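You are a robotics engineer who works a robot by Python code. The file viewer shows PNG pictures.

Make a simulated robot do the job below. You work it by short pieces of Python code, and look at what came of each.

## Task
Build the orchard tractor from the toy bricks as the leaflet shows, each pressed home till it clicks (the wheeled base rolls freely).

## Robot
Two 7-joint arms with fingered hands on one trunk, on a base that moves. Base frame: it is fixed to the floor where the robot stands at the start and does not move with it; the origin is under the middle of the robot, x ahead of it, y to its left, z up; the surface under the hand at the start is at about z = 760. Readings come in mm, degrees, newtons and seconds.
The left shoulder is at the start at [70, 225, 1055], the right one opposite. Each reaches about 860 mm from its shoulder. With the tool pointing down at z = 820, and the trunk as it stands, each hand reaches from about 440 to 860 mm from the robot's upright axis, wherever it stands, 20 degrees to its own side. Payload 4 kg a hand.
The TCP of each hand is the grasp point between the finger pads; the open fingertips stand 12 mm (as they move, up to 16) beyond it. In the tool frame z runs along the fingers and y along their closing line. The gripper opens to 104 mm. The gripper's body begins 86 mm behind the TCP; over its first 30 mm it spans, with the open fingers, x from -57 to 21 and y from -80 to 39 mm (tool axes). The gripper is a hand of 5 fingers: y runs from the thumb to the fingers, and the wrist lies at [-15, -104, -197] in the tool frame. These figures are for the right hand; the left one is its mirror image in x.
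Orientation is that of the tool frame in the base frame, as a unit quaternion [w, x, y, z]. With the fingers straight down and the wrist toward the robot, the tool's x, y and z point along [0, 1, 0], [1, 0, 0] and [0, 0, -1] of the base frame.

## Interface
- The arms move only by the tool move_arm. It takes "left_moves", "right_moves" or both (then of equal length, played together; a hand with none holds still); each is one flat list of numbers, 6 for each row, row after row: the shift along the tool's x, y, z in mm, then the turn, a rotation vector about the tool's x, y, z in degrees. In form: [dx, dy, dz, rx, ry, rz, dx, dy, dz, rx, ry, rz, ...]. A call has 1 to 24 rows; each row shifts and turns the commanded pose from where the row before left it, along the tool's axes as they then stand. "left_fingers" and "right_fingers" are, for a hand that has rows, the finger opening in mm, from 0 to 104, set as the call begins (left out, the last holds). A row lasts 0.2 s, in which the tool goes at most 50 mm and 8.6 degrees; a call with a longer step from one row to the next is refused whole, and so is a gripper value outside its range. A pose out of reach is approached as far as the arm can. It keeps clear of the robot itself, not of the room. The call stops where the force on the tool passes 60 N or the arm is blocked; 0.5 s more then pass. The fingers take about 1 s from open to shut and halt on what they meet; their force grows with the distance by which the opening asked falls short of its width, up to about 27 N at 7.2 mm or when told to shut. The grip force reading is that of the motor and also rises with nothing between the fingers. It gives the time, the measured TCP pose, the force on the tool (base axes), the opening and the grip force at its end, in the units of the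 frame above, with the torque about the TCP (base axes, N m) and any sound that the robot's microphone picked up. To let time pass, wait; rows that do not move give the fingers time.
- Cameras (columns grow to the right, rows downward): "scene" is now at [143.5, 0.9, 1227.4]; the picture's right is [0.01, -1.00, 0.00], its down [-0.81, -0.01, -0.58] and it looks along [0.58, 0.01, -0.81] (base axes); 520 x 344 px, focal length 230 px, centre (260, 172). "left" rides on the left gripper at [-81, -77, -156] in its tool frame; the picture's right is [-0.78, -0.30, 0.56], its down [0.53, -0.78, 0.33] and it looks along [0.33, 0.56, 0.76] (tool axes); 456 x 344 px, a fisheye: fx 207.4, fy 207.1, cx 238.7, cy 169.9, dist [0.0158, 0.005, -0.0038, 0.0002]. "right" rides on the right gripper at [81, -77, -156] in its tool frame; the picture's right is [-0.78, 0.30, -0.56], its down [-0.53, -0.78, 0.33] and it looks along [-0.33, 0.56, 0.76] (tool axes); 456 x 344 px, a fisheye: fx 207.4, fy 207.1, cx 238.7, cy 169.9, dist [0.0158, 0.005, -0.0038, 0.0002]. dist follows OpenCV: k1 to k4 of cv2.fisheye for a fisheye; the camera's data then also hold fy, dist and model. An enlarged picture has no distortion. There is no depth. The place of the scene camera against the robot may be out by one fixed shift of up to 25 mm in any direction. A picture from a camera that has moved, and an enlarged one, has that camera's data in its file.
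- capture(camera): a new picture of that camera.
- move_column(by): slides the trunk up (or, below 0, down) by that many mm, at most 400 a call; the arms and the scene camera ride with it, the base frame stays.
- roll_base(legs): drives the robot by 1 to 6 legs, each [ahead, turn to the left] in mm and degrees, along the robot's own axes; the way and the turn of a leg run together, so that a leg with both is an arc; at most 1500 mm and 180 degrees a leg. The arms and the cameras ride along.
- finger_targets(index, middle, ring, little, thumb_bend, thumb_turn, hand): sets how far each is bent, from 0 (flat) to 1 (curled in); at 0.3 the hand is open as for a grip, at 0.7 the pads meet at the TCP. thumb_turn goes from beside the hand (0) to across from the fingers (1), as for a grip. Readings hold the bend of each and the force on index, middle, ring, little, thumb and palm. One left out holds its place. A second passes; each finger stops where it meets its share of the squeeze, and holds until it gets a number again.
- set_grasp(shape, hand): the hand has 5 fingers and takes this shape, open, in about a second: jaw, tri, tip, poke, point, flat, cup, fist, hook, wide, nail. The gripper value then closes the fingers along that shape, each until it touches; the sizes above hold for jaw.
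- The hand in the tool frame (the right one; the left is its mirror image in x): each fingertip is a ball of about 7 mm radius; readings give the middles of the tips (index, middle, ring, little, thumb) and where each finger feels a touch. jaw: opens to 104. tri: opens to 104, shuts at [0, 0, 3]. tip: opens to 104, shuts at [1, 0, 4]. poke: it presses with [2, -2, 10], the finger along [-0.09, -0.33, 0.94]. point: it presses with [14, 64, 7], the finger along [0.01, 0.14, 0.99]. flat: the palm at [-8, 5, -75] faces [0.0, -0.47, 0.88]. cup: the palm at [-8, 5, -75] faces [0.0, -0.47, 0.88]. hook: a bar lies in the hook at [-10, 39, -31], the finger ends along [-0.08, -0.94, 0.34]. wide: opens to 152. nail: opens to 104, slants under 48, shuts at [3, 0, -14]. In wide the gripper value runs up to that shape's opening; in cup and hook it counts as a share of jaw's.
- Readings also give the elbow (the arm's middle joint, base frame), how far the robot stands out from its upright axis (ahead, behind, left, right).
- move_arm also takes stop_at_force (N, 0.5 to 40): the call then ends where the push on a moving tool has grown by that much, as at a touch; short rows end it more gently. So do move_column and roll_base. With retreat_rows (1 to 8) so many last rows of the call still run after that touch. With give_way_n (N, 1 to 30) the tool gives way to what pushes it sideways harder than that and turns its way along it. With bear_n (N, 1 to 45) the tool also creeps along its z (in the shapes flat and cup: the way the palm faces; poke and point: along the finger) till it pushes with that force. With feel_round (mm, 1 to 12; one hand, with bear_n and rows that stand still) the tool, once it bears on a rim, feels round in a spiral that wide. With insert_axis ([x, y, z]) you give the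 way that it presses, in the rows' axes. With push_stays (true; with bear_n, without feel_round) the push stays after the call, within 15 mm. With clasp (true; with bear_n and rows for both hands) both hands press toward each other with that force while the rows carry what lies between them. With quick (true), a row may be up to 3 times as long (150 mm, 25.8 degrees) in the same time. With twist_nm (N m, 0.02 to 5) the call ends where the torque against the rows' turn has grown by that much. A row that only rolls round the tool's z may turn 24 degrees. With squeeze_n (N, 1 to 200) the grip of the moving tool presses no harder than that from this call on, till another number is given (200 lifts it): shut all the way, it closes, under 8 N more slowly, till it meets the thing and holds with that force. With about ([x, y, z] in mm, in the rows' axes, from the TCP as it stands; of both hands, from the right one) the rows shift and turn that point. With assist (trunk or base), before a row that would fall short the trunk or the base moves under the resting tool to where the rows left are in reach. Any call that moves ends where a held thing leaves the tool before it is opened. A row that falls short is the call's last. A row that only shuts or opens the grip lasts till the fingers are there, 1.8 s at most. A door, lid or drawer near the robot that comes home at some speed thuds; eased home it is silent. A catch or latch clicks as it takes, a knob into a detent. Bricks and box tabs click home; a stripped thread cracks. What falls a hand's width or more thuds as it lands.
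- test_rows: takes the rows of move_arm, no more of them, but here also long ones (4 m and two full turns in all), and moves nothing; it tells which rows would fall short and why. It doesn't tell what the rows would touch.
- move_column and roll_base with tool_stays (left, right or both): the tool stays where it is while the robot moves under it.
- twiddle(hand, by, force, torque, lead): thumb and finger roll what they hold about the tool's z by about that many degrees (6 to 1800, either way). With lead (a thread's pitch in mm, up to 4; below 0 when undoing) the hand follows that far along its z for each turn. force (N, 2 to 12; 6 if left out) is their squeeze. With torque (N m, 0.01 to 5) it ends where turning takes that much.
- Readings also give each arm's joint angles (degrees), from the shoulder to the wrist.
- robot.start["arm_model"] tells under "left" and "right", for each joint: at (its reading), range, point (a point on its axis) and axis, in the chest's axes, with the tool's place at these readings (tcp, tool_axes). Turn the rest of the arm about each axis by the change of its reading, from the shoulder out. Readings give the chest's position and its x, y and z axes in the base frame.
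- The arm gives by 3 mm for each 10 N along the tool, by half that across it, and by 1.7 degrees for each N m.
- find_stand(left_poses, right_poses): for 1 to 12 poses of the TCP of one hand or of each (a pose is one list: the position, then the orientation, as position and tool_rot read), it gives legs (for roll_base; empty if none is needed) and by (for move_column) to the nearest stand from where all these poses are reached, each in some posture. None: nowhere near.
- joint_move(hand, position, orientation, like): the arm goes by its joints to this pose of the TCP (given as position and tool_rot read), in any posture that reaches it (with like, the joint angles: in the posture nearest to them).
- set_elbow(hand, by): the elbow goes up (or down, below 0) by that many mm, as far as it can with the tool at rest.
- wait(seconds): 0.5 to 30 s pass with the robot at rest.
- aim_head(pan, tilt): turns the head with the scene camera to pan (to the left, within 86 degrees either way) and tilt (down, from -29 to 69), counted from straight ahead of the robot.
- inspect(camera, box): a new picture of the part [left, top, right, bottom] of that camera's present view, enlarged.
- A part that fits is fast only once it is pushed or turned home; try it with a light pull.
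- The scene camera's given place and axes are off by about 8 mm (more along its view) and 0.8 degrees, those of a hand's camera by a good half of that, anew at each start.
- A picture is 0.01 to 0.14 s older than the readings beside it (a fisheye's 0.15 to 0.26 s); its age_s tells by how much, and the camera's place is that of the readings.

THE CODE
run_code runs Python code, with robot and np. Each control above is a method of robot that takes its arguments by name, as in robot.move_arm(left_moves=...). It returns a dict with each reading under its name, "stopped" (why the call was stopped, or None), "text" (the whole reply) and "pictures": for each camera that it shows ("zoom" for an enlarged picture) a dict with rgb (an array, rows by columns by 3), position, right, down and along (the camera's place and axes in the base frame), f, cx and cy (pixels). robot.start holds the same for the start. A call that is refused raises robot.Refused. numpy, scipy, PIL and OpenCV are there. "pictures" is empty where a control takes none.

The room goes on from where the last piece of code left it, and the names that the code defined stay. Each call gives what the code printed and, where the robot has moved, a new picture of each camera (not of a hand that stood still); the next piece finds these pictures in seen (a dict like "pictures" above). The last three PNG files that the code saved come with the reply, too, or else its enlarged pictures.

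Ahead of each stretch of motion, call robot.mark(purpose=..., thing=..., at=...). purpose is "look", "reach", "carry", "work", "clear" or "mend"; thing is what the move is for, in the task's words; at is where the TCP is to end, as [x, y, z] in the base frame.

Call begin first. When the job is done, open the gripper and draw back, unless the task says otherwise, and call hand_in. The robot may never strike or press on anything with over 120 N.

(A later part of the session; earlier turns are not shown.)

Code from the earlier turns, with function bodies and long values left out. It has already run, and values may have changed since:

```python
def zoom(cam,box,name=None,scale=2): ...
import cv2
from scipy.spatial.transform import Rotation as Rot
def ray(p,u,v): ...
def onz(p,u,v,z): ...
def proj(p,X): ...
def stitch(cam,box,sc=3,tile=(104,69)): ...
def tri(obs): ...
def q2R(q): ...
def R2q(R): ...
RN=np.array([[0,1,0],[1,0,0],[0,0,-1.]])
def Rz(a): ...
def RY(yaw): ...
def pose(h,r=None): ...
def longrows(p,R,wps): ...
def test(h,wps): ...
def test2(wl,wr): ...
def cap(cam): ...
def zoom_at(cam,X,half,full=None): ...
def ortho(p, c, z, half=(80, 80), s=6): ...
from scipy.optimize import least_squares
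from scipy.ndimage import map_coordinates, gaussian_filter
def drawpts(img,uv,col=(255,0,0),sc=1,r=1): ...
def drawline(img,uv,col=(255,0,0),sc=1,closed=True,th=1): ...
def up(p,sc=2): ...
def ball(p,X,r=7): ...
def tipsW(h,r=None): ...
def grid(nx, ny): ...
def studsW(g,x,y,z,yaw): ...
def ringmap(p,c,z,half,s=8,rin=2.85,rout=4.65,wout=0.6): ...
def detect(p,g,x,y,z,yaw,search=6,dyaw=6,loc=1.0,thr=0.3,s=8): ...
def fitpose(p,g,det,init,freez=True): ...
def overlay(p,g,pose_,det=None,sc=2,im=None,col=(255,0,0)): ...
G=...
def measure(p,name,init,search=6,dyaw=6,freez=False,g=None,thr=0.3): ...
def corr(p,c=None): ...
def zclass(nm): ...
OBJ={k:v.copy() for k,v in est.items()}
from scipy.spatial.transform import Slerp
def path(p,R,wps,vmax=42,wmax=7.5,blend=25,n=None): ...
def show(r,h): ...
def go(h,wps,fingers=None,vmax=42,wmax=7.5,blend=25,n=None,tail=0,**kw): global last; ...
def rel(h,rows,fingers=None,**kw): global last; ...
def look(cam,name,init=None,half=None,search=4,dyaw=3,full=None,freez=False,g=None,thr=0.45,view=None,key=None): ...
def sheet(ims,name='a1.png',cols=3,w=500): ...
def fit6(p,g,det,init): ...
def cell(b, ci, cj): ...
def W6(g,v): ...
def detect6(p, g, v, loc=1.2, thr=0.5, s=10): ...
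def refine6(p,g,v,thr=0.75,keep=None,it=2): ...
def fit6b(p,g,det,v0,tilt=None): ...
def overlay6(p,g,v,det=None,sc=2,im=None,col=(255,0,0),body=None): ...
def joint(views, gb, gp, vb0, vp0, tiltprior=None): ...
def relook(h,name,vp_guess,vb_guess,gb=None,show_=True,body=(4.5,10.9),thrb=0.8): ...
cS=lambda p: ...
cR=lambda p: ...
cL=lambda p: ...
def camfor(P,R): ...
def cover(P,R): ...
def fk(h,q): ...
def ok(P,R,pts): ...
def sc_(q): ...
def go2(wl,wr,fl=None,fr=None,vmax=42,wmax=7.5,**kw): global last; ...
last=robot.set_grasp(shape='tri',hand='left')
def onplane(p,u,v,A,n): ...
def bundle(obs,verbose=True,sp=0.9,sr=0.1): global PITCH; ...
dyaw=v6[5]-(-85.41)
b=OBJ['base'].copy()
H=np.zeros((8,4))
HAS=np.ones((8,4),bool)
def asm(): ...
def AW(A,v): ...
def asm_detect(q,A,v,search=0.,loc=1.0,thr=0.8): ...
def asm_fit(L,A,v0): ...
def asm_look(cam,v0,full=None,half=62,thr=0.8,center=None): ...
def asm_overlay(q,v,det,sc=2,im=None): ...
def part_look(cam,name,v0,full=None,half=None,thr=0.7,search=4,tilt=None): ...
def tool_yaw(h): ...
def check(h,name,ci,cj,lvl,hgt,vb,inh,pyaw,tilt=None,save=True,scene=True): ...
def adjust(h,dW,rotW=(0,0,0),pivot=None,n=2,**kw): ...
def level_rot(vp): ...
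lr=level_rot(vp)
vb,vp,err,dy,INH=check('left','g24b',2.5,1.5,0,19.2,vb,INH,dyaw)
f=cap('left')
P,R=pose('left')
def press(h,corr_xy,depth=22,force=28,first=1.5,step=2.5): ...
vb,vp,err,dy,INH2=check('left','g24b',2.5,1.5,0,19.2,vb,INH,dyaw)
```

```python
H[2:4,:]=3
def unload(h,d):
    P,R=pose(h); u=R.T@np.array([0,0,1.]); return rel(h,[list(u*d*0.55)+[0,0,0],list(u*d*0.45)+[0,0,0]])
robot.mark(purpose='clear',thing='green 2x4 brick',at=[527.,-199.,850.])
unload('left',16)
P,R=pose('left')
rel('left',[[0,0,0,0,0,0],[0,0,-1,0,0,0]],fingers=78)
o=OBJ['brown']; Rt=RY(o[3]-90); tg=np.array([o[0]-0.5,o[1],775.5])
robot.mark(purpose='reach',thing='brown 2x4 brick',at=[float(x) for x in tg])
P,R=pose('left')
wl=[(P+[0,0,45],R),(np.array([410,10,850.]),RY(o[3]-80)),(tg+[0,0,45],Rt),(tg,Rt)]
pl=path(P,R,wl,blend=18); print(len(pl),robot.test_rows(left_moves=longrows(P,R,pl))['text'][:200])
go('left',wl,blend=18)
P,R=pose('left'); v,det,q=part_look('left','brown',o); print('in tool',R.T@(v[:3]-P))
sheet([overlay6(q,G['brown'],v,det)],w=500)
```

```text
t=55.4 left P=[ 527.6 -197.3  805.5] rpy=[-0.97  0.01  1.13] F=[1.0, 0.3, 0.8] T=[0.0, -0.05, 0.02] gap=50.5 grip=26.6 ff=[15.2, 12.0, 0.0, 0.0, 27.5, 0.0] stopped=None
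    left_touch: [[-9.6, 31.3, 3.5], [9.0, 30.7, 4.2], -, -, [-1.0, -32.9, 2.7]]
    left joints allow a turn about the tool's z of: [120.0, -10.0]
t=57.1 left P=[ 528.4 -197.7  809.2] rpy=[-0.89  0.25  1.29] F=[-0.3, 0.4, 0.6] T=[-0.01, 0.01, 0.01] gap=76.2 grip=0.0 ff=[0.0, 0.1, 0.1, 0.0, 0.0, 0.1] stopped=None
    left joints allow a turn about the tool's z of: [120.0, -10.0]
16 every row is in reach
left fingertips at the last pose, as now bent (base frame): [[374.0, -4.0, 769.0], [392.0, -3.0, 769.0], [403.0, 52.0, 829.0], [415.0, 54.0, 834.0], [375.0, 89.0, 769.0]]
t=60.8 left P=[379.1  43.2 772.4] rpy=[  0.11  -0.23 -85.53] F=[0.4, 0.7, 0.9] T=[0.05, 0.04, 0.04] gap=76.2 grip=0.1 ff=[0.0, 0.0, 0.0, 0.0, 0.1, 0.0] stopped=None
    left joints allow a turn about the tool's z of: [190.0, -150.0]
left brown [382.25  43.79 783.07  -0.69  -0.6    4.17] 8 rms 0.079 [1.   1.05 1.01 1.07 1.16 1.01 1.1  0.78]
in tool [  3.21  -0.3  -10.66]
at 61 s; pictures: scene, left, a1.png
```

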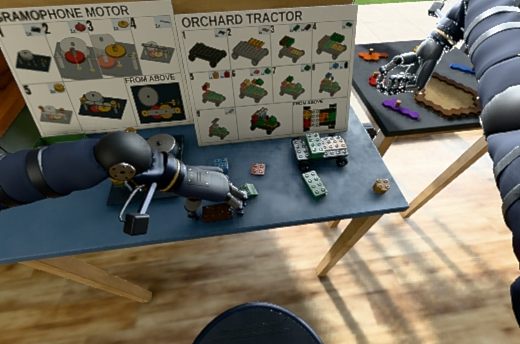

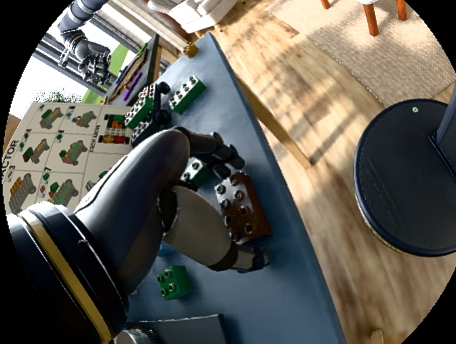

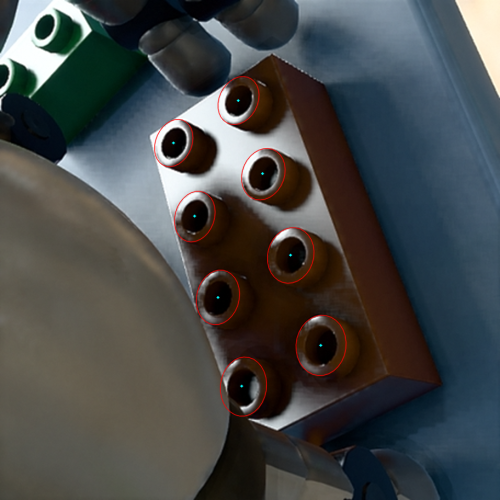

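```python
rel('left',[[2.8,-0.3,-0.5,0,0,0],[0]*6,[0]*6,[0]*6],fingers=0,squeeze_n=200)
P,R=pose('left'); f=cap('left')
def toolpose(h,f):
    # tool pose from the camera's own data (same noise as the picture)
    P,R=pose(h); rel_=np.array([80.9 if h=='right' else -80.9,-77.7,-155.8]); return f['position']-R@rel_,R
P,R=toolpose('left',f)
v,det,q=part_look('left','brown',o,f); INH=R.T@(v[:3]-P); dyaw=v[5]-tool_yaw('left'); print('in tool',INH,dyaw)
vs,ds,qs=asm_look('scene',OBJ['base'],thr=0.7)
b=vs.copy(); b[2]=796.5
T=cell(b,0.5,1.5); ty=b[3]+90-dyaw; Rt=Rot.from_euler('x',-0.8,degrees=True).as_matrix()@RY(ty)
tg=T+[0,3.0,6+23.7]-Rt@INH; print(T,tg,ty)
robot.mark(purpose='carry',thing='brown 2x4 brick',at=[float(x) for x in tg])
P,R=pose('left')
wl=[(P+[0,0,45],R),(np.array([405,15,855.]),RY(-70)),(np.array([tg[0]-5,tg[1]+12,855.]),RY(ty-2)),(tg,Rt)]
pl=path(P,R,wl,blend=18); print(len(pl),robot.test_rows(left_moves=longrows(P,R,pl))['text'][:200])
go('left',wl,blend=18)
def check(h,name,ci,cj,lvl,hgt,vb,inh,pyaw,tilt=None,save=True,scene=True):
    f=cap(h); P,R=toolpose(h,f)
    vb,db,qb=asm_look(h,vb,f)
    vp,dp,qp=part_look(h,name,np.r_[P+R@inh,tool_yaw(h)+pyaw],f,tilt=tilt)
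    Rm=Rot.from_euler('xyz',vp[3:],degrees=True).as_matrix()
    bot=vp[:3]-Rm[:,2]*(hgt+4.5); T=cell(vb,ci,cj)+[0,0,lvl*6.4-4.5]
    dy=(vp[5]-vb[3]+45)%90-45
    print('in tool',R.T@(vp[:3]-P),'| bottom minus seat',bot-T,'level by',level_rot(vp),'yaw err',round(dy,2))
    if save:
        ims=[asm_overlay(qb,vb,db),overlay6(qp,G[name],vp,dp,body=[4.5,4.5+hgt])]
        if scene: ims.append(up(zoom_at('scene',bot+[0,20,0],50)))
        sheet(ims,cols=3,w=530)
    return vb,vp,bot-T,dy,R.T@(vp[:3]-P)
vb,vp,err,dy,INH=check('left','brown',0.5,1.5,0,19.2,b,INH,dyaw)
```

```text
t=62.1 left P=[381.7  43.4 773.9] rpy=[ -0.01  -0.23 -85.53] F=[0.6, -0.3, -0.1] T=[0.0, 0.02, 0.02] gap=56.4 grip=27.4 ff=[11.9, 10.4, 0.0, 0.0, 22.1, 0.0] stopped=None
    left_touch: [[-8.6, 31.6, 4.4], [8.7, 32.0, 4.3], -, -, [0.0, -30.8, 2.4]]
    left joints allow a turn about the tool's z of: [180.0, -150.0]
left brown [383.18  45.81 784.24  -0.89  -1.19   3.75] 8 rms 0.129 [0.99 1.06 1.02 1.05 1.14 1.01 1.12 0.74]
in tool [  2.25  -1.27 -11.75] 89.27654666542392
scene asm [ 526.35 -216.71  797.65    1.71] 30 rms 0.076
[ 524.92 -168.74  796.5 ] [ 526.28 -168.1   814.49] 2.437179096179406
16 every row is in reach
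left fingertips at the last pose, as now bent (base frame): [[562.0, -176.0, 811.0], [563.0, -158.0, 810.0], [518.0, -143.0, 872.0], [516.0, -132.0, 878.0], [490.0, -170.0, 811.0
t=65.7 left P=[ 525.9 -168.8  815.5] rpy=[-1.05  0.1   2.59] F=[0.0, 0.2, -0.7] T=[0.01, -0.02, -0.01] gap=50.7 grip=26.7 ff=[13.0, 13.3, 0.1, 0.1, 26.6, 0.1] stopped=None
    left_touch: [[-7.8, 32.7, 4.3], [8.8, 31.7, 3.4], -, -, [1.1, -29.8, 3.2]]
    left joints allow a turn about the tool's z of: [140.0, -30.0]
left asm [ 525.47 -218.86  792.31    2.08] 20 rms 0.073
left brown [ 524.37 -167.29  825.48    0.45   -0.75   91.87] 8 rms 0.056 [1.09 1.09 1.12 1.09 0.98 1.09 1.09 0.92]
in tool [  1.35  -0.08 -12.1 ] | bottom minus seat [ 0.45  3.91 13.97] level by [-0.73 -0.48  0.  ] yaw err -0.2
at 66 s; pictures: scene, left, a1.png
```

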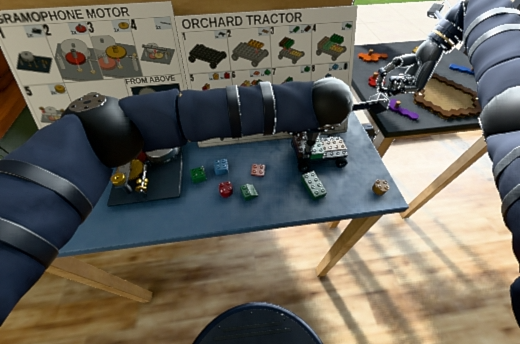

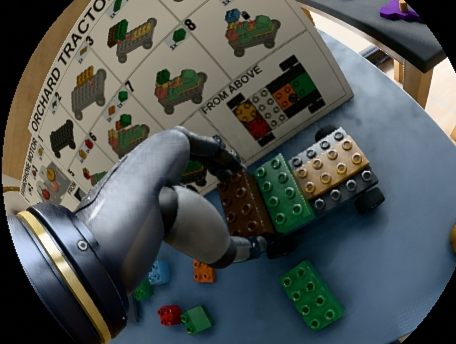

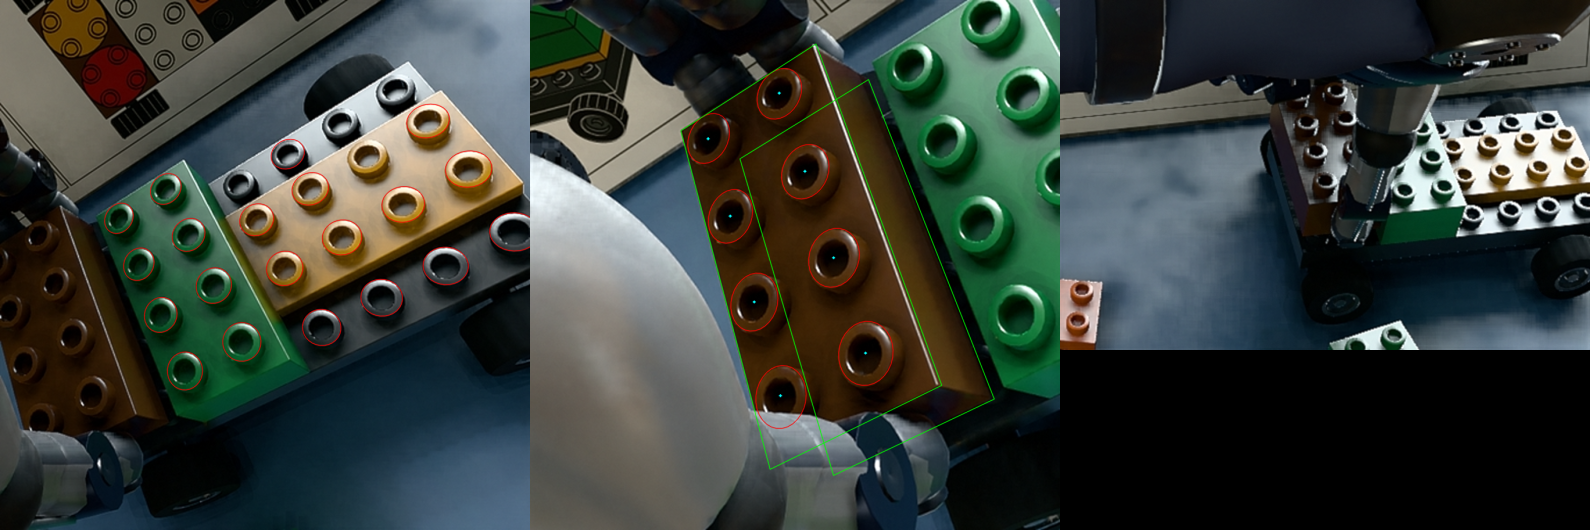

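```python
robot.mark(purpose='carry',thing='brown 2x4 brick',at=[525.5,-172.,807.])
P,R=pose('left')
adjust('left',np.array([0,0.6,5.8])-err,level_rot(vp)*0.6+[0,0,-dy],pivot=P+[0,1,-12])
vb[2]=795
vb,vp,err,dy,INH=check('left','brown',0.5,1.5,0,19.2,vb,INH,dyaw)
```

```text
t=66.4 left P=[ 525.8 -172.2  809. ] rpy=[-1.63 -0.45  2.44] F=[-0.3, 0.0, 4.8] T=[0.02, 0.11, -0.01] gap=50.8 grip=27.1 ff=[13.3, 13.6, 0.0, 0.0, 26.5, 0.1] stopped=None
    left_touch: [[-8.1, 32.3, 4.6], [8.6, 32.4, 3.3], -, -, [0.8, -31.1, 2.8]]
    left joints allow a turn about the tool's z of: [130.0, -30.0]
left asm [ 525.39 -217.69  798.24    1.85] 22 rms 0.078
left brown [ 525.35 -170.09  821.34    0.42   -0.83   91.87] 8 rms 0.036 [1.12 1.1  1.12 1.1  0.99 1.08 1.09 0.96]
in tool [  1.57  -0.59 -12.41] | bottom minus seat [ 1.32 -0.04  3.9 ] level by [-0.82 -0.45  0.  ] yaw err 0.02
at 67 s; pictures: scene, left, a1.png
```

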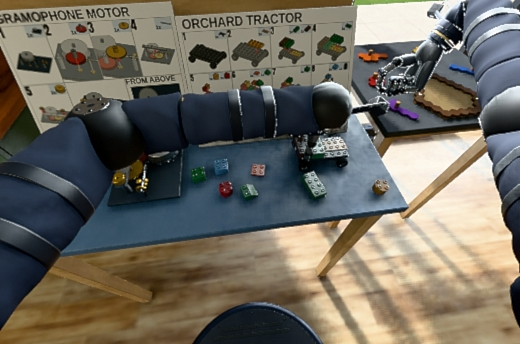

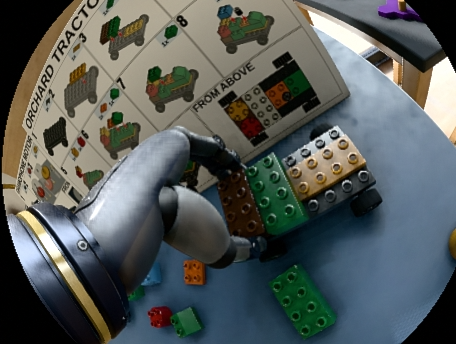

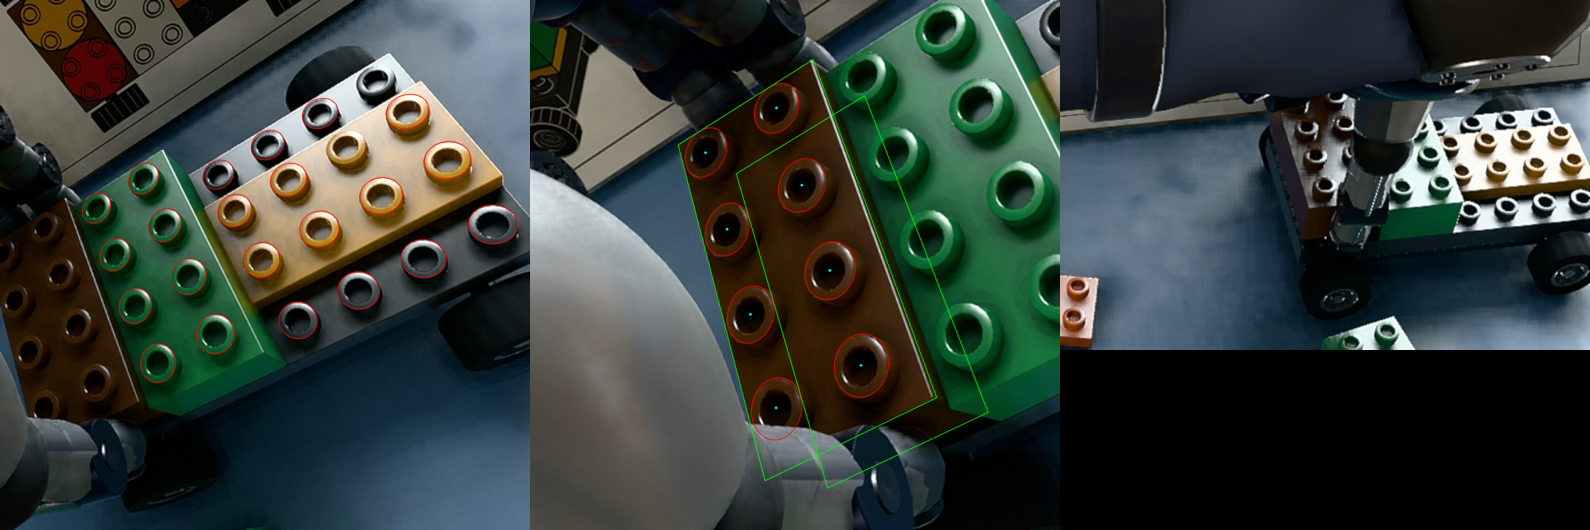

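```python
_zoom_at=zoom_at
def zoom_at(cam,X,half,full=None):
    p=_zoom_at(cam,X,half,full)
    if full is not None:
        raw=full.get('raw',full); raw=raw.get('raw',raw)
        dd=np.linalg.norm(p['position']-raw['position'])
        if dd>0.05: print('   (pose reading changed by %.1f mm between pictures)'%dd)
        for k in('position','right','down','along'): p[k]=raw[k]
    return p
_cap=cap
def cap(cam):
    a=_cap(cam)
    for i in range(4):
        b=_cap(cam)
        if np.linalg.norm(a['position']-b['position'])<0.05: break
        a=b
    return b
vb,vp,err,dy,INH=check('left','brown',0.5,1.5,0,19.2,vb,INH,dyaw)
```

```text
left asm [ 525.42 -217.86  798.21    1.85] 22 rms 0.081
left brown [ 525.3  -170.2   821.57    0.54   -0.67   91.9 ] 8 rms 0.037 [1.12 1.11 1.1  1.09 0.93 1.06 1.08 0.94]
in tool [  1.56  -0.84 -12.54] | bottom minus seat [ 1.2  -0.04  4.16] level by [-0.65 -0.56  0.  ] yaw err 0.05
at 67 s; pictures: a1.png
```

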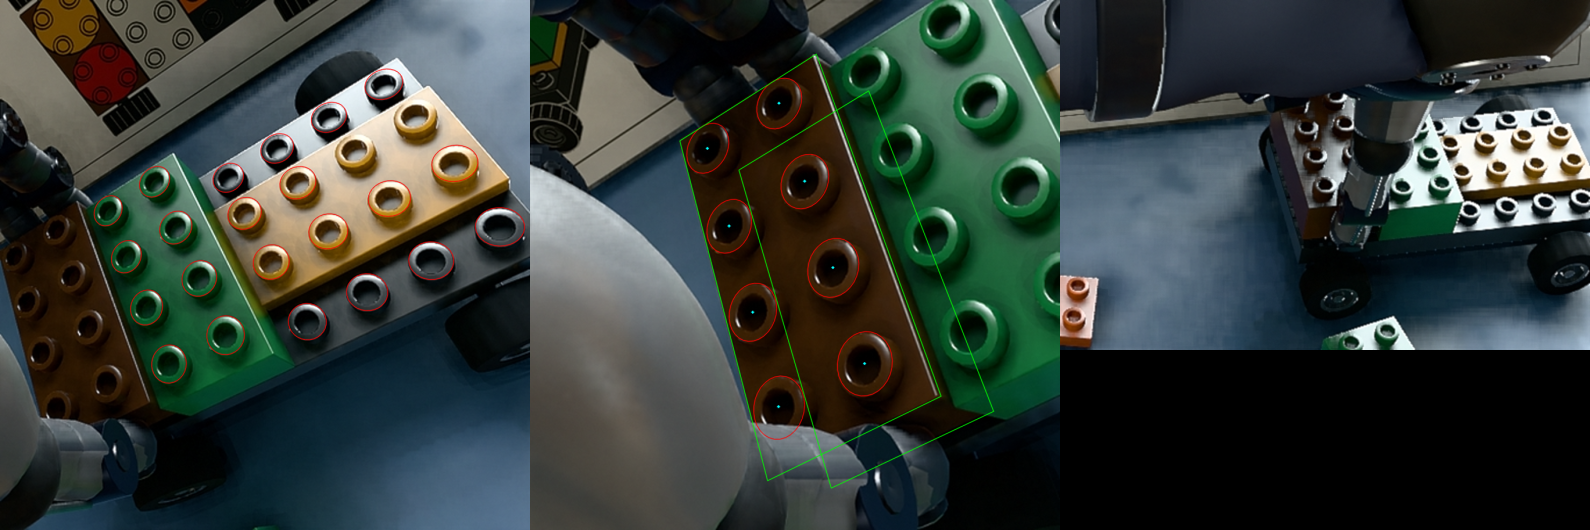

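```python
robot.mark(purpose='work',thing='brown 2x4 brick',at=[524.5,-172.,804.])
P,R=pose('left'); W=lambda *d: list(R.T@np.array(d,float))+[0,0,0]
rel('left',[W(-0.2,0.1,3.5),W(-1.0,0.1,0.3),W(0,0,-1.5)]+[W(0,0,-2.5)]*8,stop_at_force=26)
vb,vp,err,dy,INH2=check('left','brown',0.5,1.5,0,19.2,vb,INH,dyaw)
```

```text
t=69.3 left P=[ 523.4 -171.8  802.7] rpy=[-2.13 -1.09  2.29] F=[0.5, -0.6, 25.7] T=[0.01, -0.03, -0.07] gap=51.3 grip=27.4 ff=[14.5, 14.0, 0.0, 0.0, 28.4, 0.0] stopped=None
    left_touch: [[-8.2, 32.7, 4.1], [9.4, 31.9, 3.1], -, -, [-0.7, -32.4, 3.7]]
    left joints allow a turn about the tool's z of: [130.0, -30.0]
    heard: click
left asm [ 526.6  -219.09  796.76    1.95] 22 rms 0.091
left brown [ 525.03 -171.18  815.86    0.25   -0.5    92.18] 8 rms 0.032 [1.09 1.12 1.12 1.1  0.97 1.07 1.09 0.99]
in tool [  1.09  -0.28 -14.41] | bottom minus seat [-0.04  0.15 -0.09] level by [-0.49 -0.27  0.  ] yaw err 0.23
at 69 s; pictures: scene, left, a1.png
```

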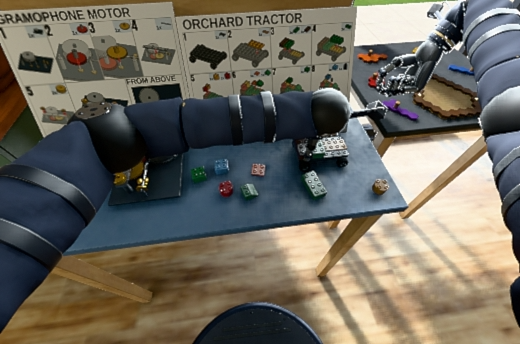

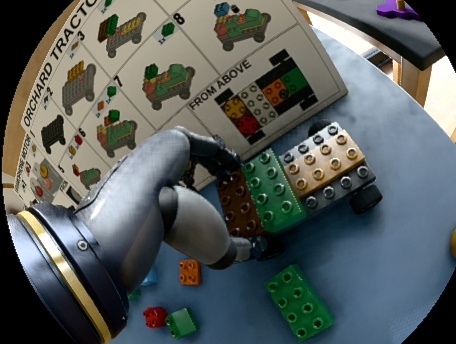

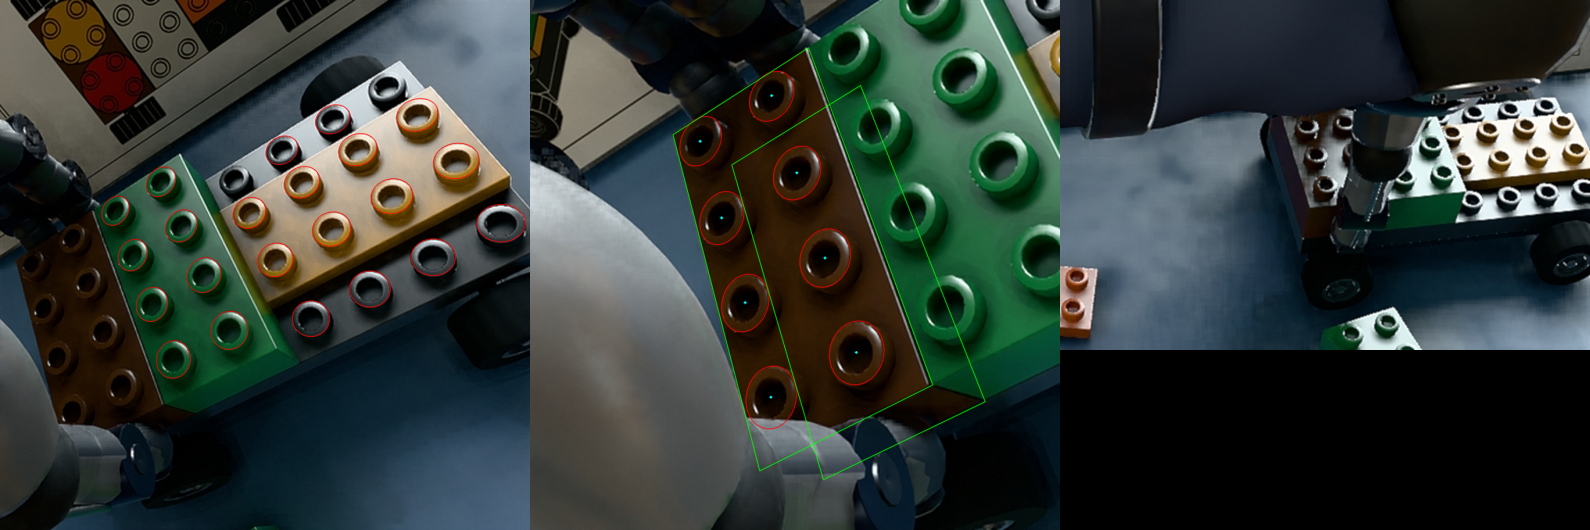

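```python
H[0:2,:]=3
robot.mark(purpose='clear',thing='brown 2x4 brick',at=[450.,170.,880.])
unload('left',15.5)
rel('left',[[0,0,0,0,0,0],[0,0,-1,0,0,0]],fingers=74)
last=robot.set_grasp(shape='tri',hand='right')
o=OBJ['g24a']; Rt=RY(o[3]); tg=np.array([o[0],o[1],812.])
Pl,Rl=pose('left'); Pr,Rr=pose('right')
wl=[(Pl+[0,0,50],Rl),(np.array([480,20,875.]),RY(5)),(np.array([450,170,880.]),RY(5))]
mid=Slerp([0,1],Rot.from_matrix([Rr,Rt]))
wr=[(np.array([560,-385,895.]),mid(0.45).as_matrix()),(np.array([460,-290,880.]),mid(0.9).as_matrix()),(tg+[0,-5,35],Rt),(tg,Rt)]
n=max(len(path(Pl,Rl,wl)),len(path(Pr,Rr,wr))); print(n)
print(robot.test_rows(left_moves=longrows(Pl,Rl,path(Pl,Rl,wl,n=n)),right_moves=longrows(Pr,Rr,path(Pr,Rr,wr,n=n)))['text'])
```

```text
t=70.1 left P=[ 524.6 -170.8  804.6] rpy=[-1.47 -0.46  2.44] F=[0.3, 0.9, -0.4] T=[0.0, -0.06, 0.01] gap=50.8 grip=27.0 ff=[14.5, 12.4, 0.0, 0.0, 27.0, 0.0] stopped=None
    left_touch: [[-7.6, 31.6, 3.5], [9.0, 32.1, 4.1], -, -, [-0.8, -32.5, 2.5]]
    left joints allow a turn about the tool's z of: [140.0, -30.0]
t=71.9 left P=[ 523.7 -170.5  806.2] rpy=[-1.63 -0.29  2.43] F=[0.2, 0.5, 0.0] T=[0.01, 0.01, -0.02] gap=73.5 grip=0.2 ff=[0.0, 0.0, 0.0, 0.0, 0.0, 0.0] stopped=None
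    left joints allow a turn about the tool's z of: [140.0, -30.0]
15
every row is in reach
left fingertips at the last pose, as now bent (base frame): [[494.0, 164.0, 876.0], [492.0, 181.0, 876.0], [440.0, 193.0, 935.0], [438.0, 204.0, 942.0], [404.0, 165.0, 877.0]]
right fingertips at the last pose, as now bent (base frame): [[452.0, -234.0, 808.0], [435.0, -237.0, 807.0], [403.0, -181.0, 869.0], [393.0, -184.0, 874.0], [415.0, -127.0, 809.0]]
at 73 s; pictures: scene, right, left
```

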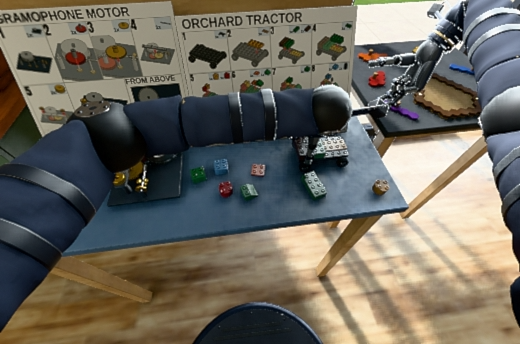

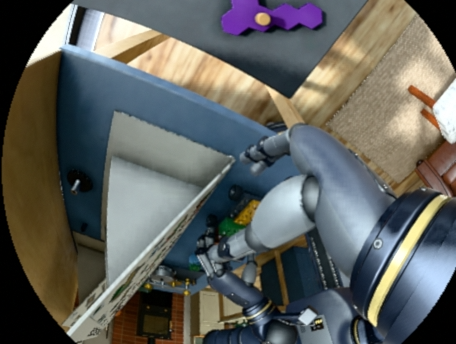

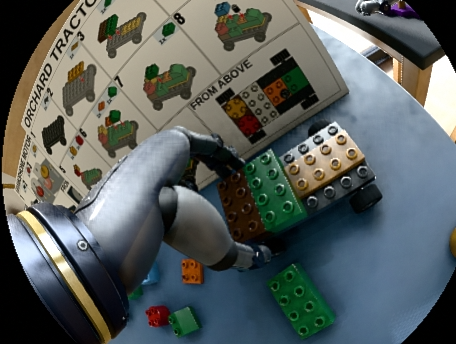

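```python
robot.mark(purpose='reach',thing='green 2x4 brick',at=[float(x) for x in tg])
go2(wl,wr,fl=48,fr=46)
f=cap('right'); P,R=toolpose('right',f)
for nm in ['g24a','yround','orange','slope','red']:
    try: look('right',nm,full=f,search=5,view='right5',thr=0.7)
    except Exception as e: print(nm,e)
v,det,q=part_look('right','g24a',OBJ['g24a'],f); print('in tool',R.T@(v[:3]-P))
q2=corr(zoom_at('right',v[:3]+[0,0,12],50,corr(dict(f,cam='right')))); im=overlay6(q2,G['g24a'],v)
for X in (P+np.array(last['right_fingertips'])@R.T)[[0,1,4]]: drawline(im,ball(q2,X,6),(0,255,0),2)
sheet([im],w=700)
```

```text
t=76.5 left P=[449.6 169.4 880.3] rpy=[-0.01 -0.16  5.11] F=[-0.5, 0.0, -1.1] T=[0.02, 0.01, 0.01] gap=53.3 grip=20.9 ff=[10.8, 10.4, 0.0, 0.1, 21.3, 0.1] stopped=None
    left_touch: [[-9.4, 32.3, 3.9], [8.0, 32.5, 3.7], -, -, [-0.6, -30.9, 2.6]]
    left joints allow a turn about the tool's z of: [250.0, -90.0]
    right joints allow a turn about the tool's z of: [10.0, -120.0]
t=76.5 right P=[ 431.  -181.7  810. ] rpy=[ -0.03  -0.23 -75.18] F=[-0.4, 0.0, 0.3] T=[-0.07, -0.02, -0.02] gap=46.5 grip=0.0 ff=[0.1, 0.0, 0.0, 0.0, 0.1, 0.0] stopped=None
    left_touch: [[-9.4, 32.3, 3.9], [8.0, 32.5, 3.7], -, -, [-0.6, -30.9, 2.6]]
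    left joints allow a turn about the tool's z of: [250.0, -90.0]
    right joints allow a turn about the tool's z of: [10.0, -120.0]
right g24a [ 429.35 -181.89  784.55  -74.79] [-0.39  0.55  0.    0.24] 8 0.036
right yround None None 0 9
right orange [492.98 -55.34 772.05 -11.67] [-0.92  1.27  0.    0.57] 4 0.03
right slope [425.92 -20.52 784.55  18.77] [-0.99  0.62  0.    0.13] 2 0.015
right red [439.26  25.63 784.55  11.01] [-1.16  0.83  0.    0.06] 2 0.03
right g24a [ 429.39 -181.67  784.96   -0.11    0.17  -74.85] 8 rms 0.024 [0.89 1.08 1.12 1.13 1.04 1.06 1.11 1.12]
in tool [-0.39  0.04 25.29]
at 77 s; pictures: scene, right, left, a1.png
```

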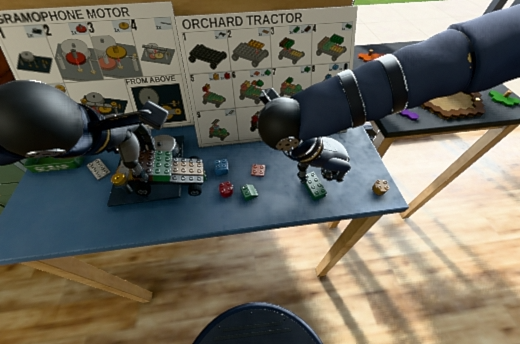

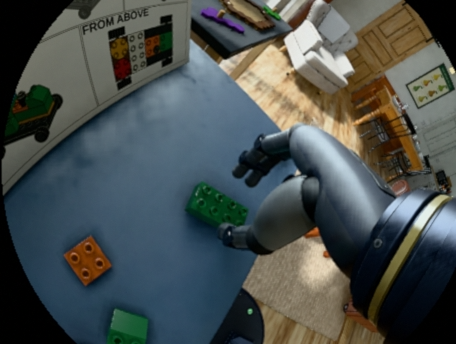

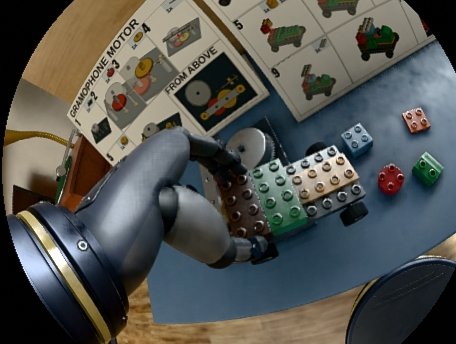

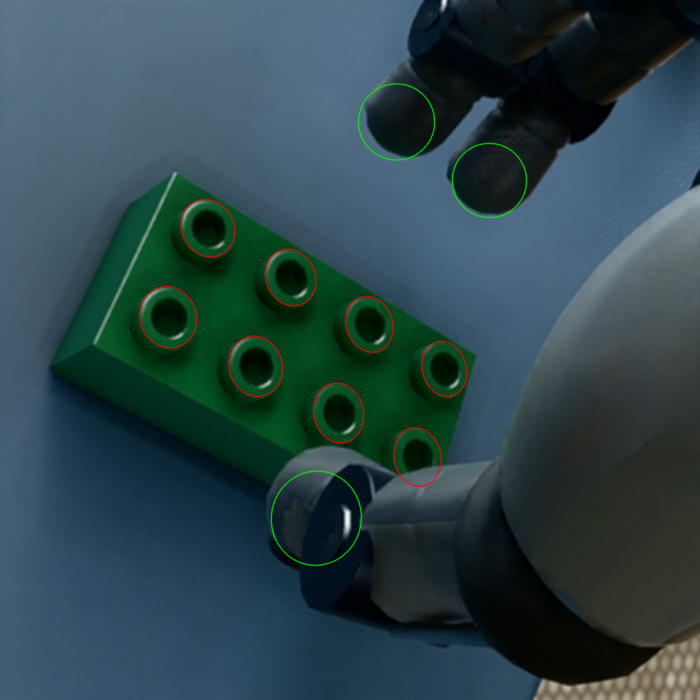

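```python
fl=cap('left'); Pl,Rl=toolpose('left',fl)
vbr,dbr,qbr=part_look('left','brown',np.r_[Pl+Rl@[1,0,-13],tool_yaw('left')+dyaw],fl); print(Rl.T@(vbr[:3]-Pl),level_rot(vbr))
Rm=Rot.from_euler('xyz',vbr[3:],degrees=True).as_matrix()
g_=vbr.copy(); g_[:3]+=Rm@[-32,0,0]
vg,dg,qg=part_look('left','g24b',g_,fl); print(level_rot(vg))
y_=vbr.copy(); y_[:3]+=Rm@[-80,0,-12.8]; y_[5]-=90; y_[3:5]=0
vy,dy_,qy=part_look('left','yplate',y_,fl); print(level_rot(vy))
for nm in ['blue','red','slope','orange']: look('left',nm,full=fl,search=5)
look('scene','white'); look('scene','yround')
s_now=cap('scene')
sheet([up(zoom('scene',[80,110,220,215])),up(zoom_at('left',[520,200,800],110,corr(dict(fl,cam='left'))))],w=780)
```

```text
left brown [450.17 166.5  888.31   0.32   0.26  94.79] 4 rms 0.027 [0.87 0.96 1.   0.96]
[-1.12 -0.04 -8.7 ] [ 0.29 -0.3   0.  ]
left g24b [449.51 131.64 888.45   0.32   0.26  92.79] 1 rms 0.0 [0.83]
[ 0.28 -0.31  0.  ]
code32:24: RuntimeWarning: Mean of empty slice.
  return o.x,float(np.sqrt((o.fun[:-3]**2).mean()))
numpy/_core/_methods.py:144: RuntimeWarning: invalid value encountered in scalar divide
  ret = ret.dtype.type(ret / rcount)
left yplate [453.59  85.11 875.87   0.     0.     0.79] 0 rms nan []
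[0. 0. 0.]
left blue [508.09  36.92 784.55   3.39] [-1.21  0.91  0.   -0.12] 4 0.035
left red [438.95  25.94 784.55  10.67] [-1.47  1.15  0.   -0.27] 4 0.027
left slope [425.41 -19.81 784.55  18.37] [-1.5   1.33  0.   -0.26] 2 0.02
left orange [492.05 -54.71 772.05 -11.98] [-1.85  1.9   0.    0.26] 4 0.048
scene white [538.9  347.57 772.05 -49.11] [0.09 0.09 0.   0.05] 8 0.033
scene yround [ 409.53 -337.53  784.55  -10.36] [ 0.25  0.17  0.   -0.03] 4 0.028
at 77 s; pictures: a1.png
```

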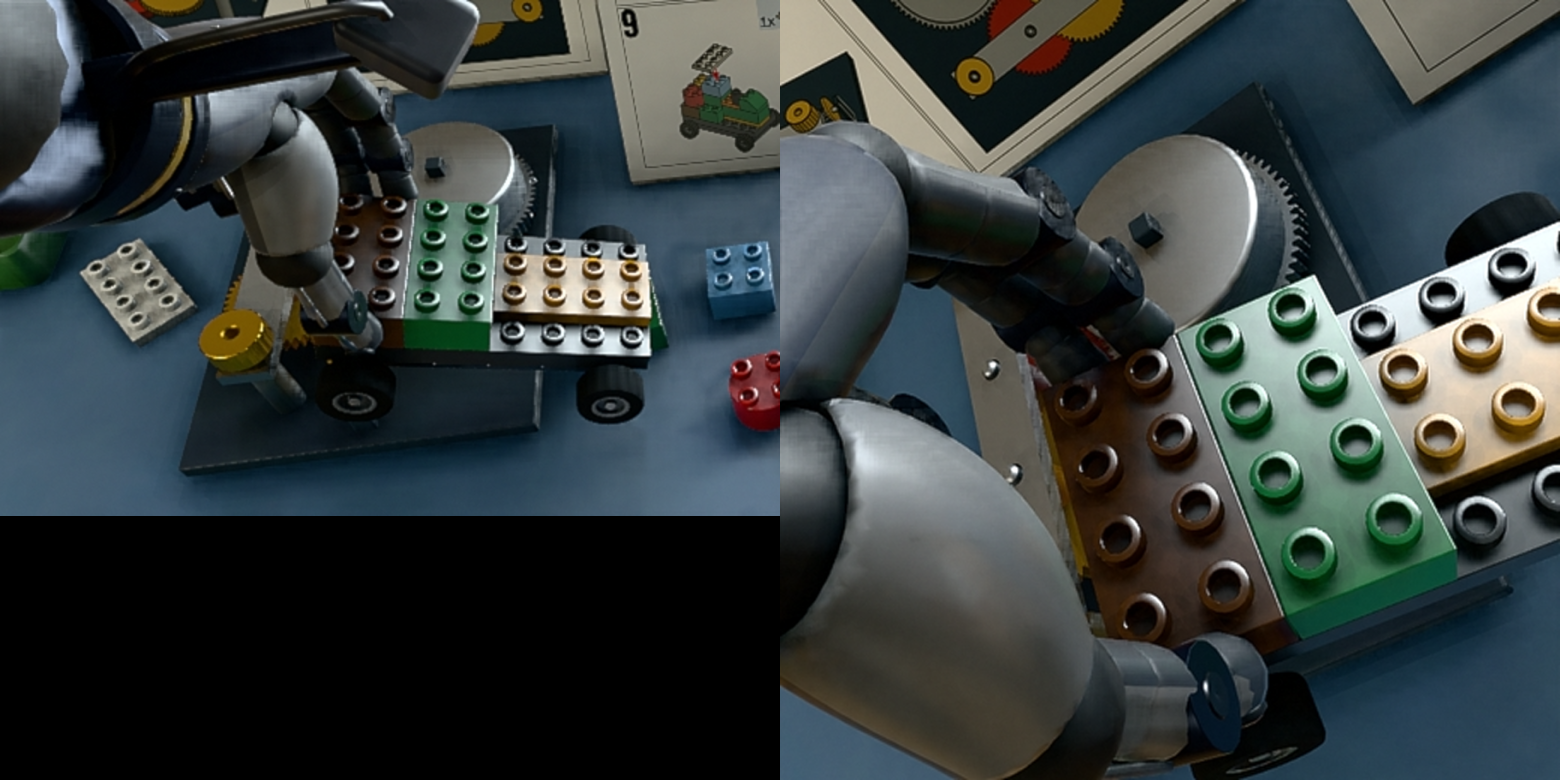

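```python
A=asm(); qa=corr(zoom_at('left',[452,120,868],75,corr(dict(fl,cam='left'))))
def local(p,X,Rm):
    q=dict(p); q['position']=Rm.T@(p['position']-X)
    for k in('right','down','along'): q[k]=Rm.T@p[k]
    return q
piv=Pl+Rl@[0,0,3.5]; best=[]
for tl in np.arange(-2,22,2.):
    Rm=Rz(4.8)@Rot.from_euler('x',tl,degrees=True).as_matrix(); X=piv+Rm@[0,-49,-3.5]
    ql=local(qa,X,Rm); sel=A[:,2]>10
    det,b_=detect(ql,A[:,:2][(A[:,2]>5)&(A[:,2]<7)]/16,0,0,6.4,0,search=5,dyaw=1,thr=0.3)
    det2,b2=detect(ql,A[sel,:2]/16,0,0,19.2,0,search=5,dyaw=1,thr=0.3)
    print(tl,det[:,3].sum().round(1),np.round(b_,1),det2[:,3].sum().round(1),np.round(b2,1)); best.append((det[:,3].sum()+det2[:,3].sum(),tl,det,det2))
_,tl,det,det2=max(best,key=lambda a:a[0])
i1=np.where((A[:,2]>5)&(A[:,2]<7))[0][det[:,0].astype(int)]; i2=np.where(sel)[0][det2[:,0].astype(int)]
ii=np.r_[i1,i2]; uv=np.vstack([det[:,1:3],det2[:,1:3]])
Rm=Rz(4.8)@Rot.from_euler('x',tl,degrees=True).as_matrix(); X=piv+Rm@[0,-49,-3.5]
o_=least_squares(lambda v:(proj(qa,v[:3]+A[ii]@Rot.from_euler('xyz',v[3:],degrees=True).as_matrix().T)-uv).ravel(),np.r_[X,tl,0,4.8],loss='soft_l1',f_scale=0.4)
TV=o_.x; print(TV,np.median(abs(o_.fun)))
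im=up(qa); drawpts(im,proj(qa,TV[:3]+A@Rot.from_euler('xyz',TV[3:],degrees=True).as_matrix().T),sc=2,r=3); sheet([im],w=700)
```

```text
-2.0 0.6 [-1.4  5.   6.4 -1. ] 4.0 [-2.2 -3.  19.2  0. ]
0.0 0.4 [-5.  -3.   6.4  0. ] 4.5 [-1.4 -2.2 19.2  1. ]
2.0 0.7 [-3.8 -3.   6.4 -1. ] 4.3 [-3.8 -2.2 19.2 -1. ]
4.0 1.7 [-2.2 -2.2  6.4 -1. ] 5.5 [-3.4 -1.4 19.2 -1. ]
6.0 0.6 [ 0.2 -5.   6.4 -1. ] 5.8 [-3.4 -1.  19.2 -1. ]
8.0 1.8 [ 1.4 -5.   6.4 -1. ] 8.5 [-3.8 -0.2 19.2 -1. ]
10.0 1.7 [ 2.6 -5.   6.4 -1. ] 7.7 [-3.8  0.6 19.2 -1. ]
12.0 0.6 [ 4.6 -5.   6.4 -1. ] 8.7 [-3.4  1.  19.2 -1. ]
14.0 1.5 [ 3.8 -4.6  6.4  1. ] 8.4 [-3.4  1.8 19.2 -1. ]
16.0 3.0 [-3.8  5.   6.4 -1. ] 8.5 [-3.4  2.2 19.2 -1. ]
18.0 4.7 [-3.   5.   6.4  0. ] 9.0 [-2.6  3.  19.2  0. ]
20.0 6.7 [-2.2  4.6  6.4  0. ] 11.0 [-2.6  3.4 19.2  0. ]
[453.07 127.57 852.82  18.7    0.43   4.79] 0.06753869805394785
at 77 s; pictures: a1.png
```

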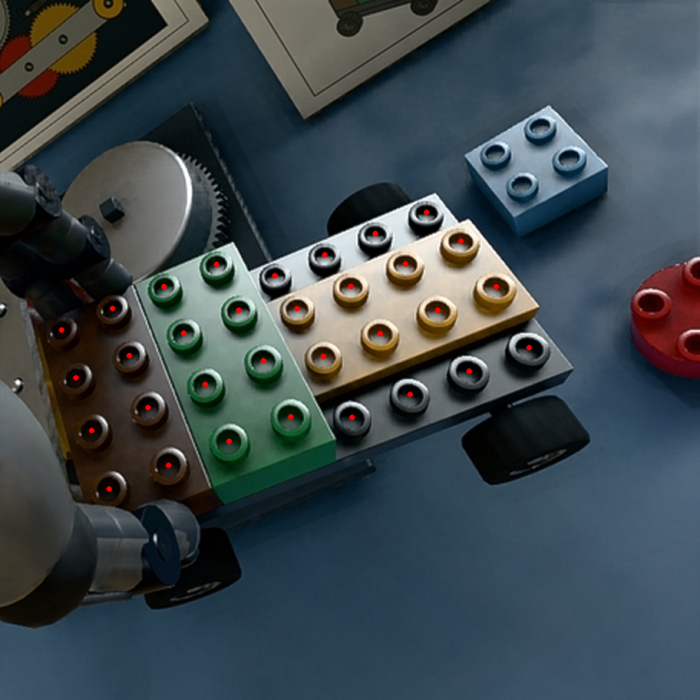

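```python
robot.mark(purpose='reach',thing='green 2x4 brick',at=[429.5,-182.,776.])
d=np.array([-0.39,0.04,25.29]); dz=d[2]+8.8
rel('right',[[d[0]*.5,0,dz*.3,0,0,0],[d[0]*.5,0,dz*.45,0,0,0],[0,0,dz*.25,0,0,0]])
last=robot.move_arm(left_moves=[0.]*6,right_moves=[0.]*6,left_fingers=0,right_fingers=0,squeeze_n=200); show(last,'left'); show(last,'right')
f=cap('right'); P,R=toolpose('right',f)
v,det,q=part_look('right','g24a',OBJ['g24a'],f); INHr=R.T@(v[:3]-P); dyawr=v[5]-tool_yaw('right'); print('in tool',INHr,dyawr)
Pl,Rl=pose('left'); Pr,Rr=pose('right')
wl=[(Pl+[8,-30,12],Rl),(np.array([515,-140,885.]),RY(2)),(np.array([522,-166,850.]),RY(1.5))]
wr=[(Pr+[0,-5,50],Rr),(np.array([440,-350,850.]),RY(-40)),(np.array([460,-430,850.]),RY(1))]
n=max(len(path(Pl,Rl,wl,vmax=30)),len(path(Pr,Rr,wr,vmax=30))); print(n)
t=robot.test_rows(left_moves=longrows(Pl,Rl,path(Pl,Rl,wl,n=n)),right_moves=longrows(Pr,Rr,path(Pr,Rr,wr,n=n)))['text']; print(t[:300])
if t.startswith('every'):
    robot.mark(purpose='mend',thing='wheeled base',at=[522.,-166.,850.])
    go2(wl,wr,vmax=30)
```

```text
t=77.5 right P=[ 429.  -181.6  775.2] rpy=[  0.21  -0.14 -75.07] F=[0.0, 0.0, -0.3] T=[0.02, 0.03, 0.02] gap=46.5 grip=0.1 ff=[0.0, 0.0, 0.0, 0.1, 0.0, 0.0] stopped=None
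    left_touch: [[-8.8, 31.7, 4.1], [8.2, 32.8, 3.8], -, -, [-0.1, -31.9, 2.2]]
    right joints allow a turn about the tool's z of: [10.0, -120.0]
t=78.8 left P=[449.7 169.2 880.1] rpy=[ 0.15 -0.17  5.27] F=[0.7, -0.3, -1.6] T=[0.02, -0.04, -0.06] gap=52.2 grip=27.1 ff=[12.7, 12.5, 0.0, 0.0, 25.1, 0.1] stopped=None
    left_touch: [[-8.1, 32.5, 3.6], [8.3, 31.7, 3.7], -, -, [-0.7, -31.8, 3.2]]
    right_touch: [[9.3, 15.4, 4.4], [-8.7, 13.9, 4.4], -, -, [0.1, -17.4, 2.7]]
    left joints allow a turn about the tool's z of: [250.0, -90.0]
    right joints allow a turn about the tool's z of: [10.0, -120.0]
t=78.8 right P=[ 428.7 -181.9  775.5] rpy=[  0.1   -0.13 -75.18] F=[-0.4, 0.3, 0.1] T=[0.04, -0.02, -0.02] gap=28.5 grip=26.8 ff=[1.4, 3.2, 0.0, 0.0, 4.6, 0.0] stopped=None
    left_touch: [[-8.1, 32.5, 3.6], [8.3, 31.7, 3.7], -, -, [-0.7, -31.8, 3.2]]
    right_touch: [[9.3, 15.4, 4.4], [-8.7, 13.9, 4.4], -, -, [0.1, -17.4, 2.7]]
    left joints allow a turn about the tool's z of: [250.0, -90.0]
    right joints allow a turn about the tool's z of: [10.0, -120.0]
right g24a [ 428.94 -180.24  786.63   -0.09    0.07  -76.29] 6 rms 0.017 [1.05 1.11 1.13 1.   1.12 1.12]
in tool [  1.86  -2.12 -10.4 ] -1.11154831527044
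15
every row is in reach
left fingertips at the last pose, as now bent (base frame): [[558.0, -173.0, 846.0], [558.0, -156.0, 846.0], [517.0, -142.0, 916.0], [515.0, -130.0, 920.0], [486.0, -167.0, 847.0]]
right fingertips at the last pose, as now bent (base frame): [[481.0, -421.0, 847.0], [480.0, -43
t=82.3 left P=[ 522.2 -165.9  849.3] rpy=[ 0.16 -0.    1.46] F=[-0.3, -0.5, -1.6] T=[0.04, 0.0, 0.02] gap=51.0 grip=27.1 ff=[13.5, 13.4, 0.0, 0.0, 26.9, 0.0] stopped=None
    left_touch: [[-8.1, 32.2, 3.7], [9.5, 32.0, 4.4], -, -, [0.3, -30.9, 3.8]]
    right_touch: [[8.0, 14.8, 2.9], [-8.7, 15.3, 4.1], -, -, [-0.5, -17.3, 2.8]]
    left joints allow a turn about the tool's z of: [140.0, -30.0]
    right joints allow a turn about the tool's z of: [140.0, -190.0]
t=82.3 right P=[ 462.8 -431.   850.9] rpy=[ 0.16 -0.    0.97] F=[1.0, 0.6, 1.2] T=[-0.02, 0.02, -0.01] gap=23.4 grip=26.9 ff=[11.1, 14.8, 0.1, 0.0, 26.0, 0.0] stopped=None
    left_touch: [[-8.1, 32.2, 3.7], [9.5, 32.0, 4.4], -, -, [0.3, -30.9, 3.8]]
    right_touch: [[8.0, 14.8, 2.9], [-8.7, 15.3, 4.1], -, -, [-0.5, -17.3, 2.8]]
    left joints allow a turn about the tool's z of: [140.0, -30.0]
    right joints allow a turn about the tool's z of: [140.0, -190.0]
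at 82 s; pictures: scene, right, left, 420_zoom.png
```

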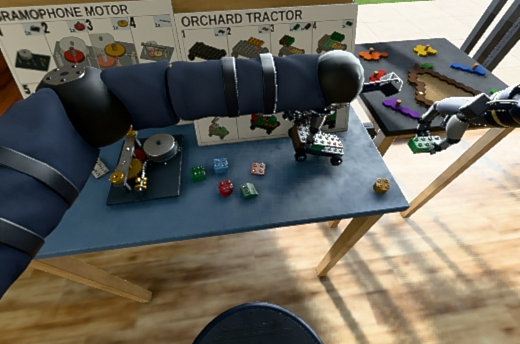

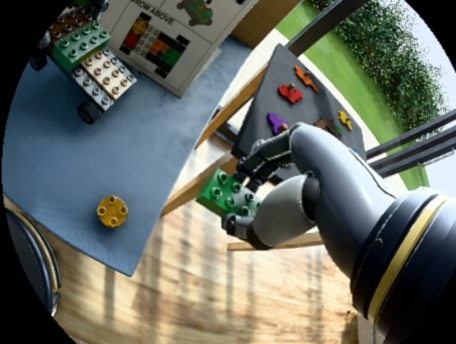

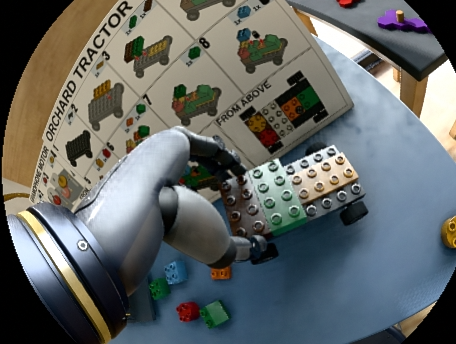

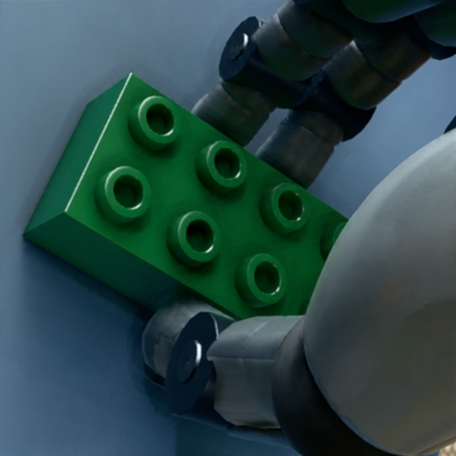

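```python
robot.mark(purpose='mend',thing='wheeled base',at=[522.,-166.,807.])
rel('left',[[0,0,5,0,0,0]]*7+[[0,0,2.5,0,0,0]]*6,stop_at_force=5)
vb,db,qb=asm_look('left',[523.5,-215,797,1.5]); vr,dr,qr=asm_look('right',[523.5,-215,797,1.5],half=75)
sheet([asm_overlay(qb,vb,db),asm_overlay(qr,vr,dr)],w=600)
```

```text
t=85.1 left P=[ 521.2 -166.2  810.8] rpy=[-0.25 -0.24  1.3 ] F=[-0.9, -0.5, 1.5] T=[-0.15, -0.07, -0.03] gap=50.5 grip=26.9 ff=[13.9, 12.4, 0.1, 0.1, 26.8, 0.0] stopped=stopped in row 11 (left hand): the force on the tool changed by as much as was asked; the commanded pose now lies on the row's line, as far along as the tool got
    left_touch: [[-9.1, 32.7, 3.3], [8.8, 31.9, 5.3], -, -, [-0.2, -30.3, 3.5]]
    right_touch: [[8.2, 13.2, 2.9], [-8.2, 13.3, 2.5], -, -, [0.8, -17.6, 2.2]]
    left joints allow a turn about the tool's z of: [140.0, -30.0]
    stopped in row 11 (left hand): the force on the tool changed by as much as was asked; the commanded pose now lies on the row's line, as far along as the tool got
left asm [ 522.72 -212.67  797.71    1.06] 32 rms 0.078
right asm [ 523.57 -213.64  798.97    0.99] 22 rms 0.126
at 85 s; pictures: scene, left, a1.png
```

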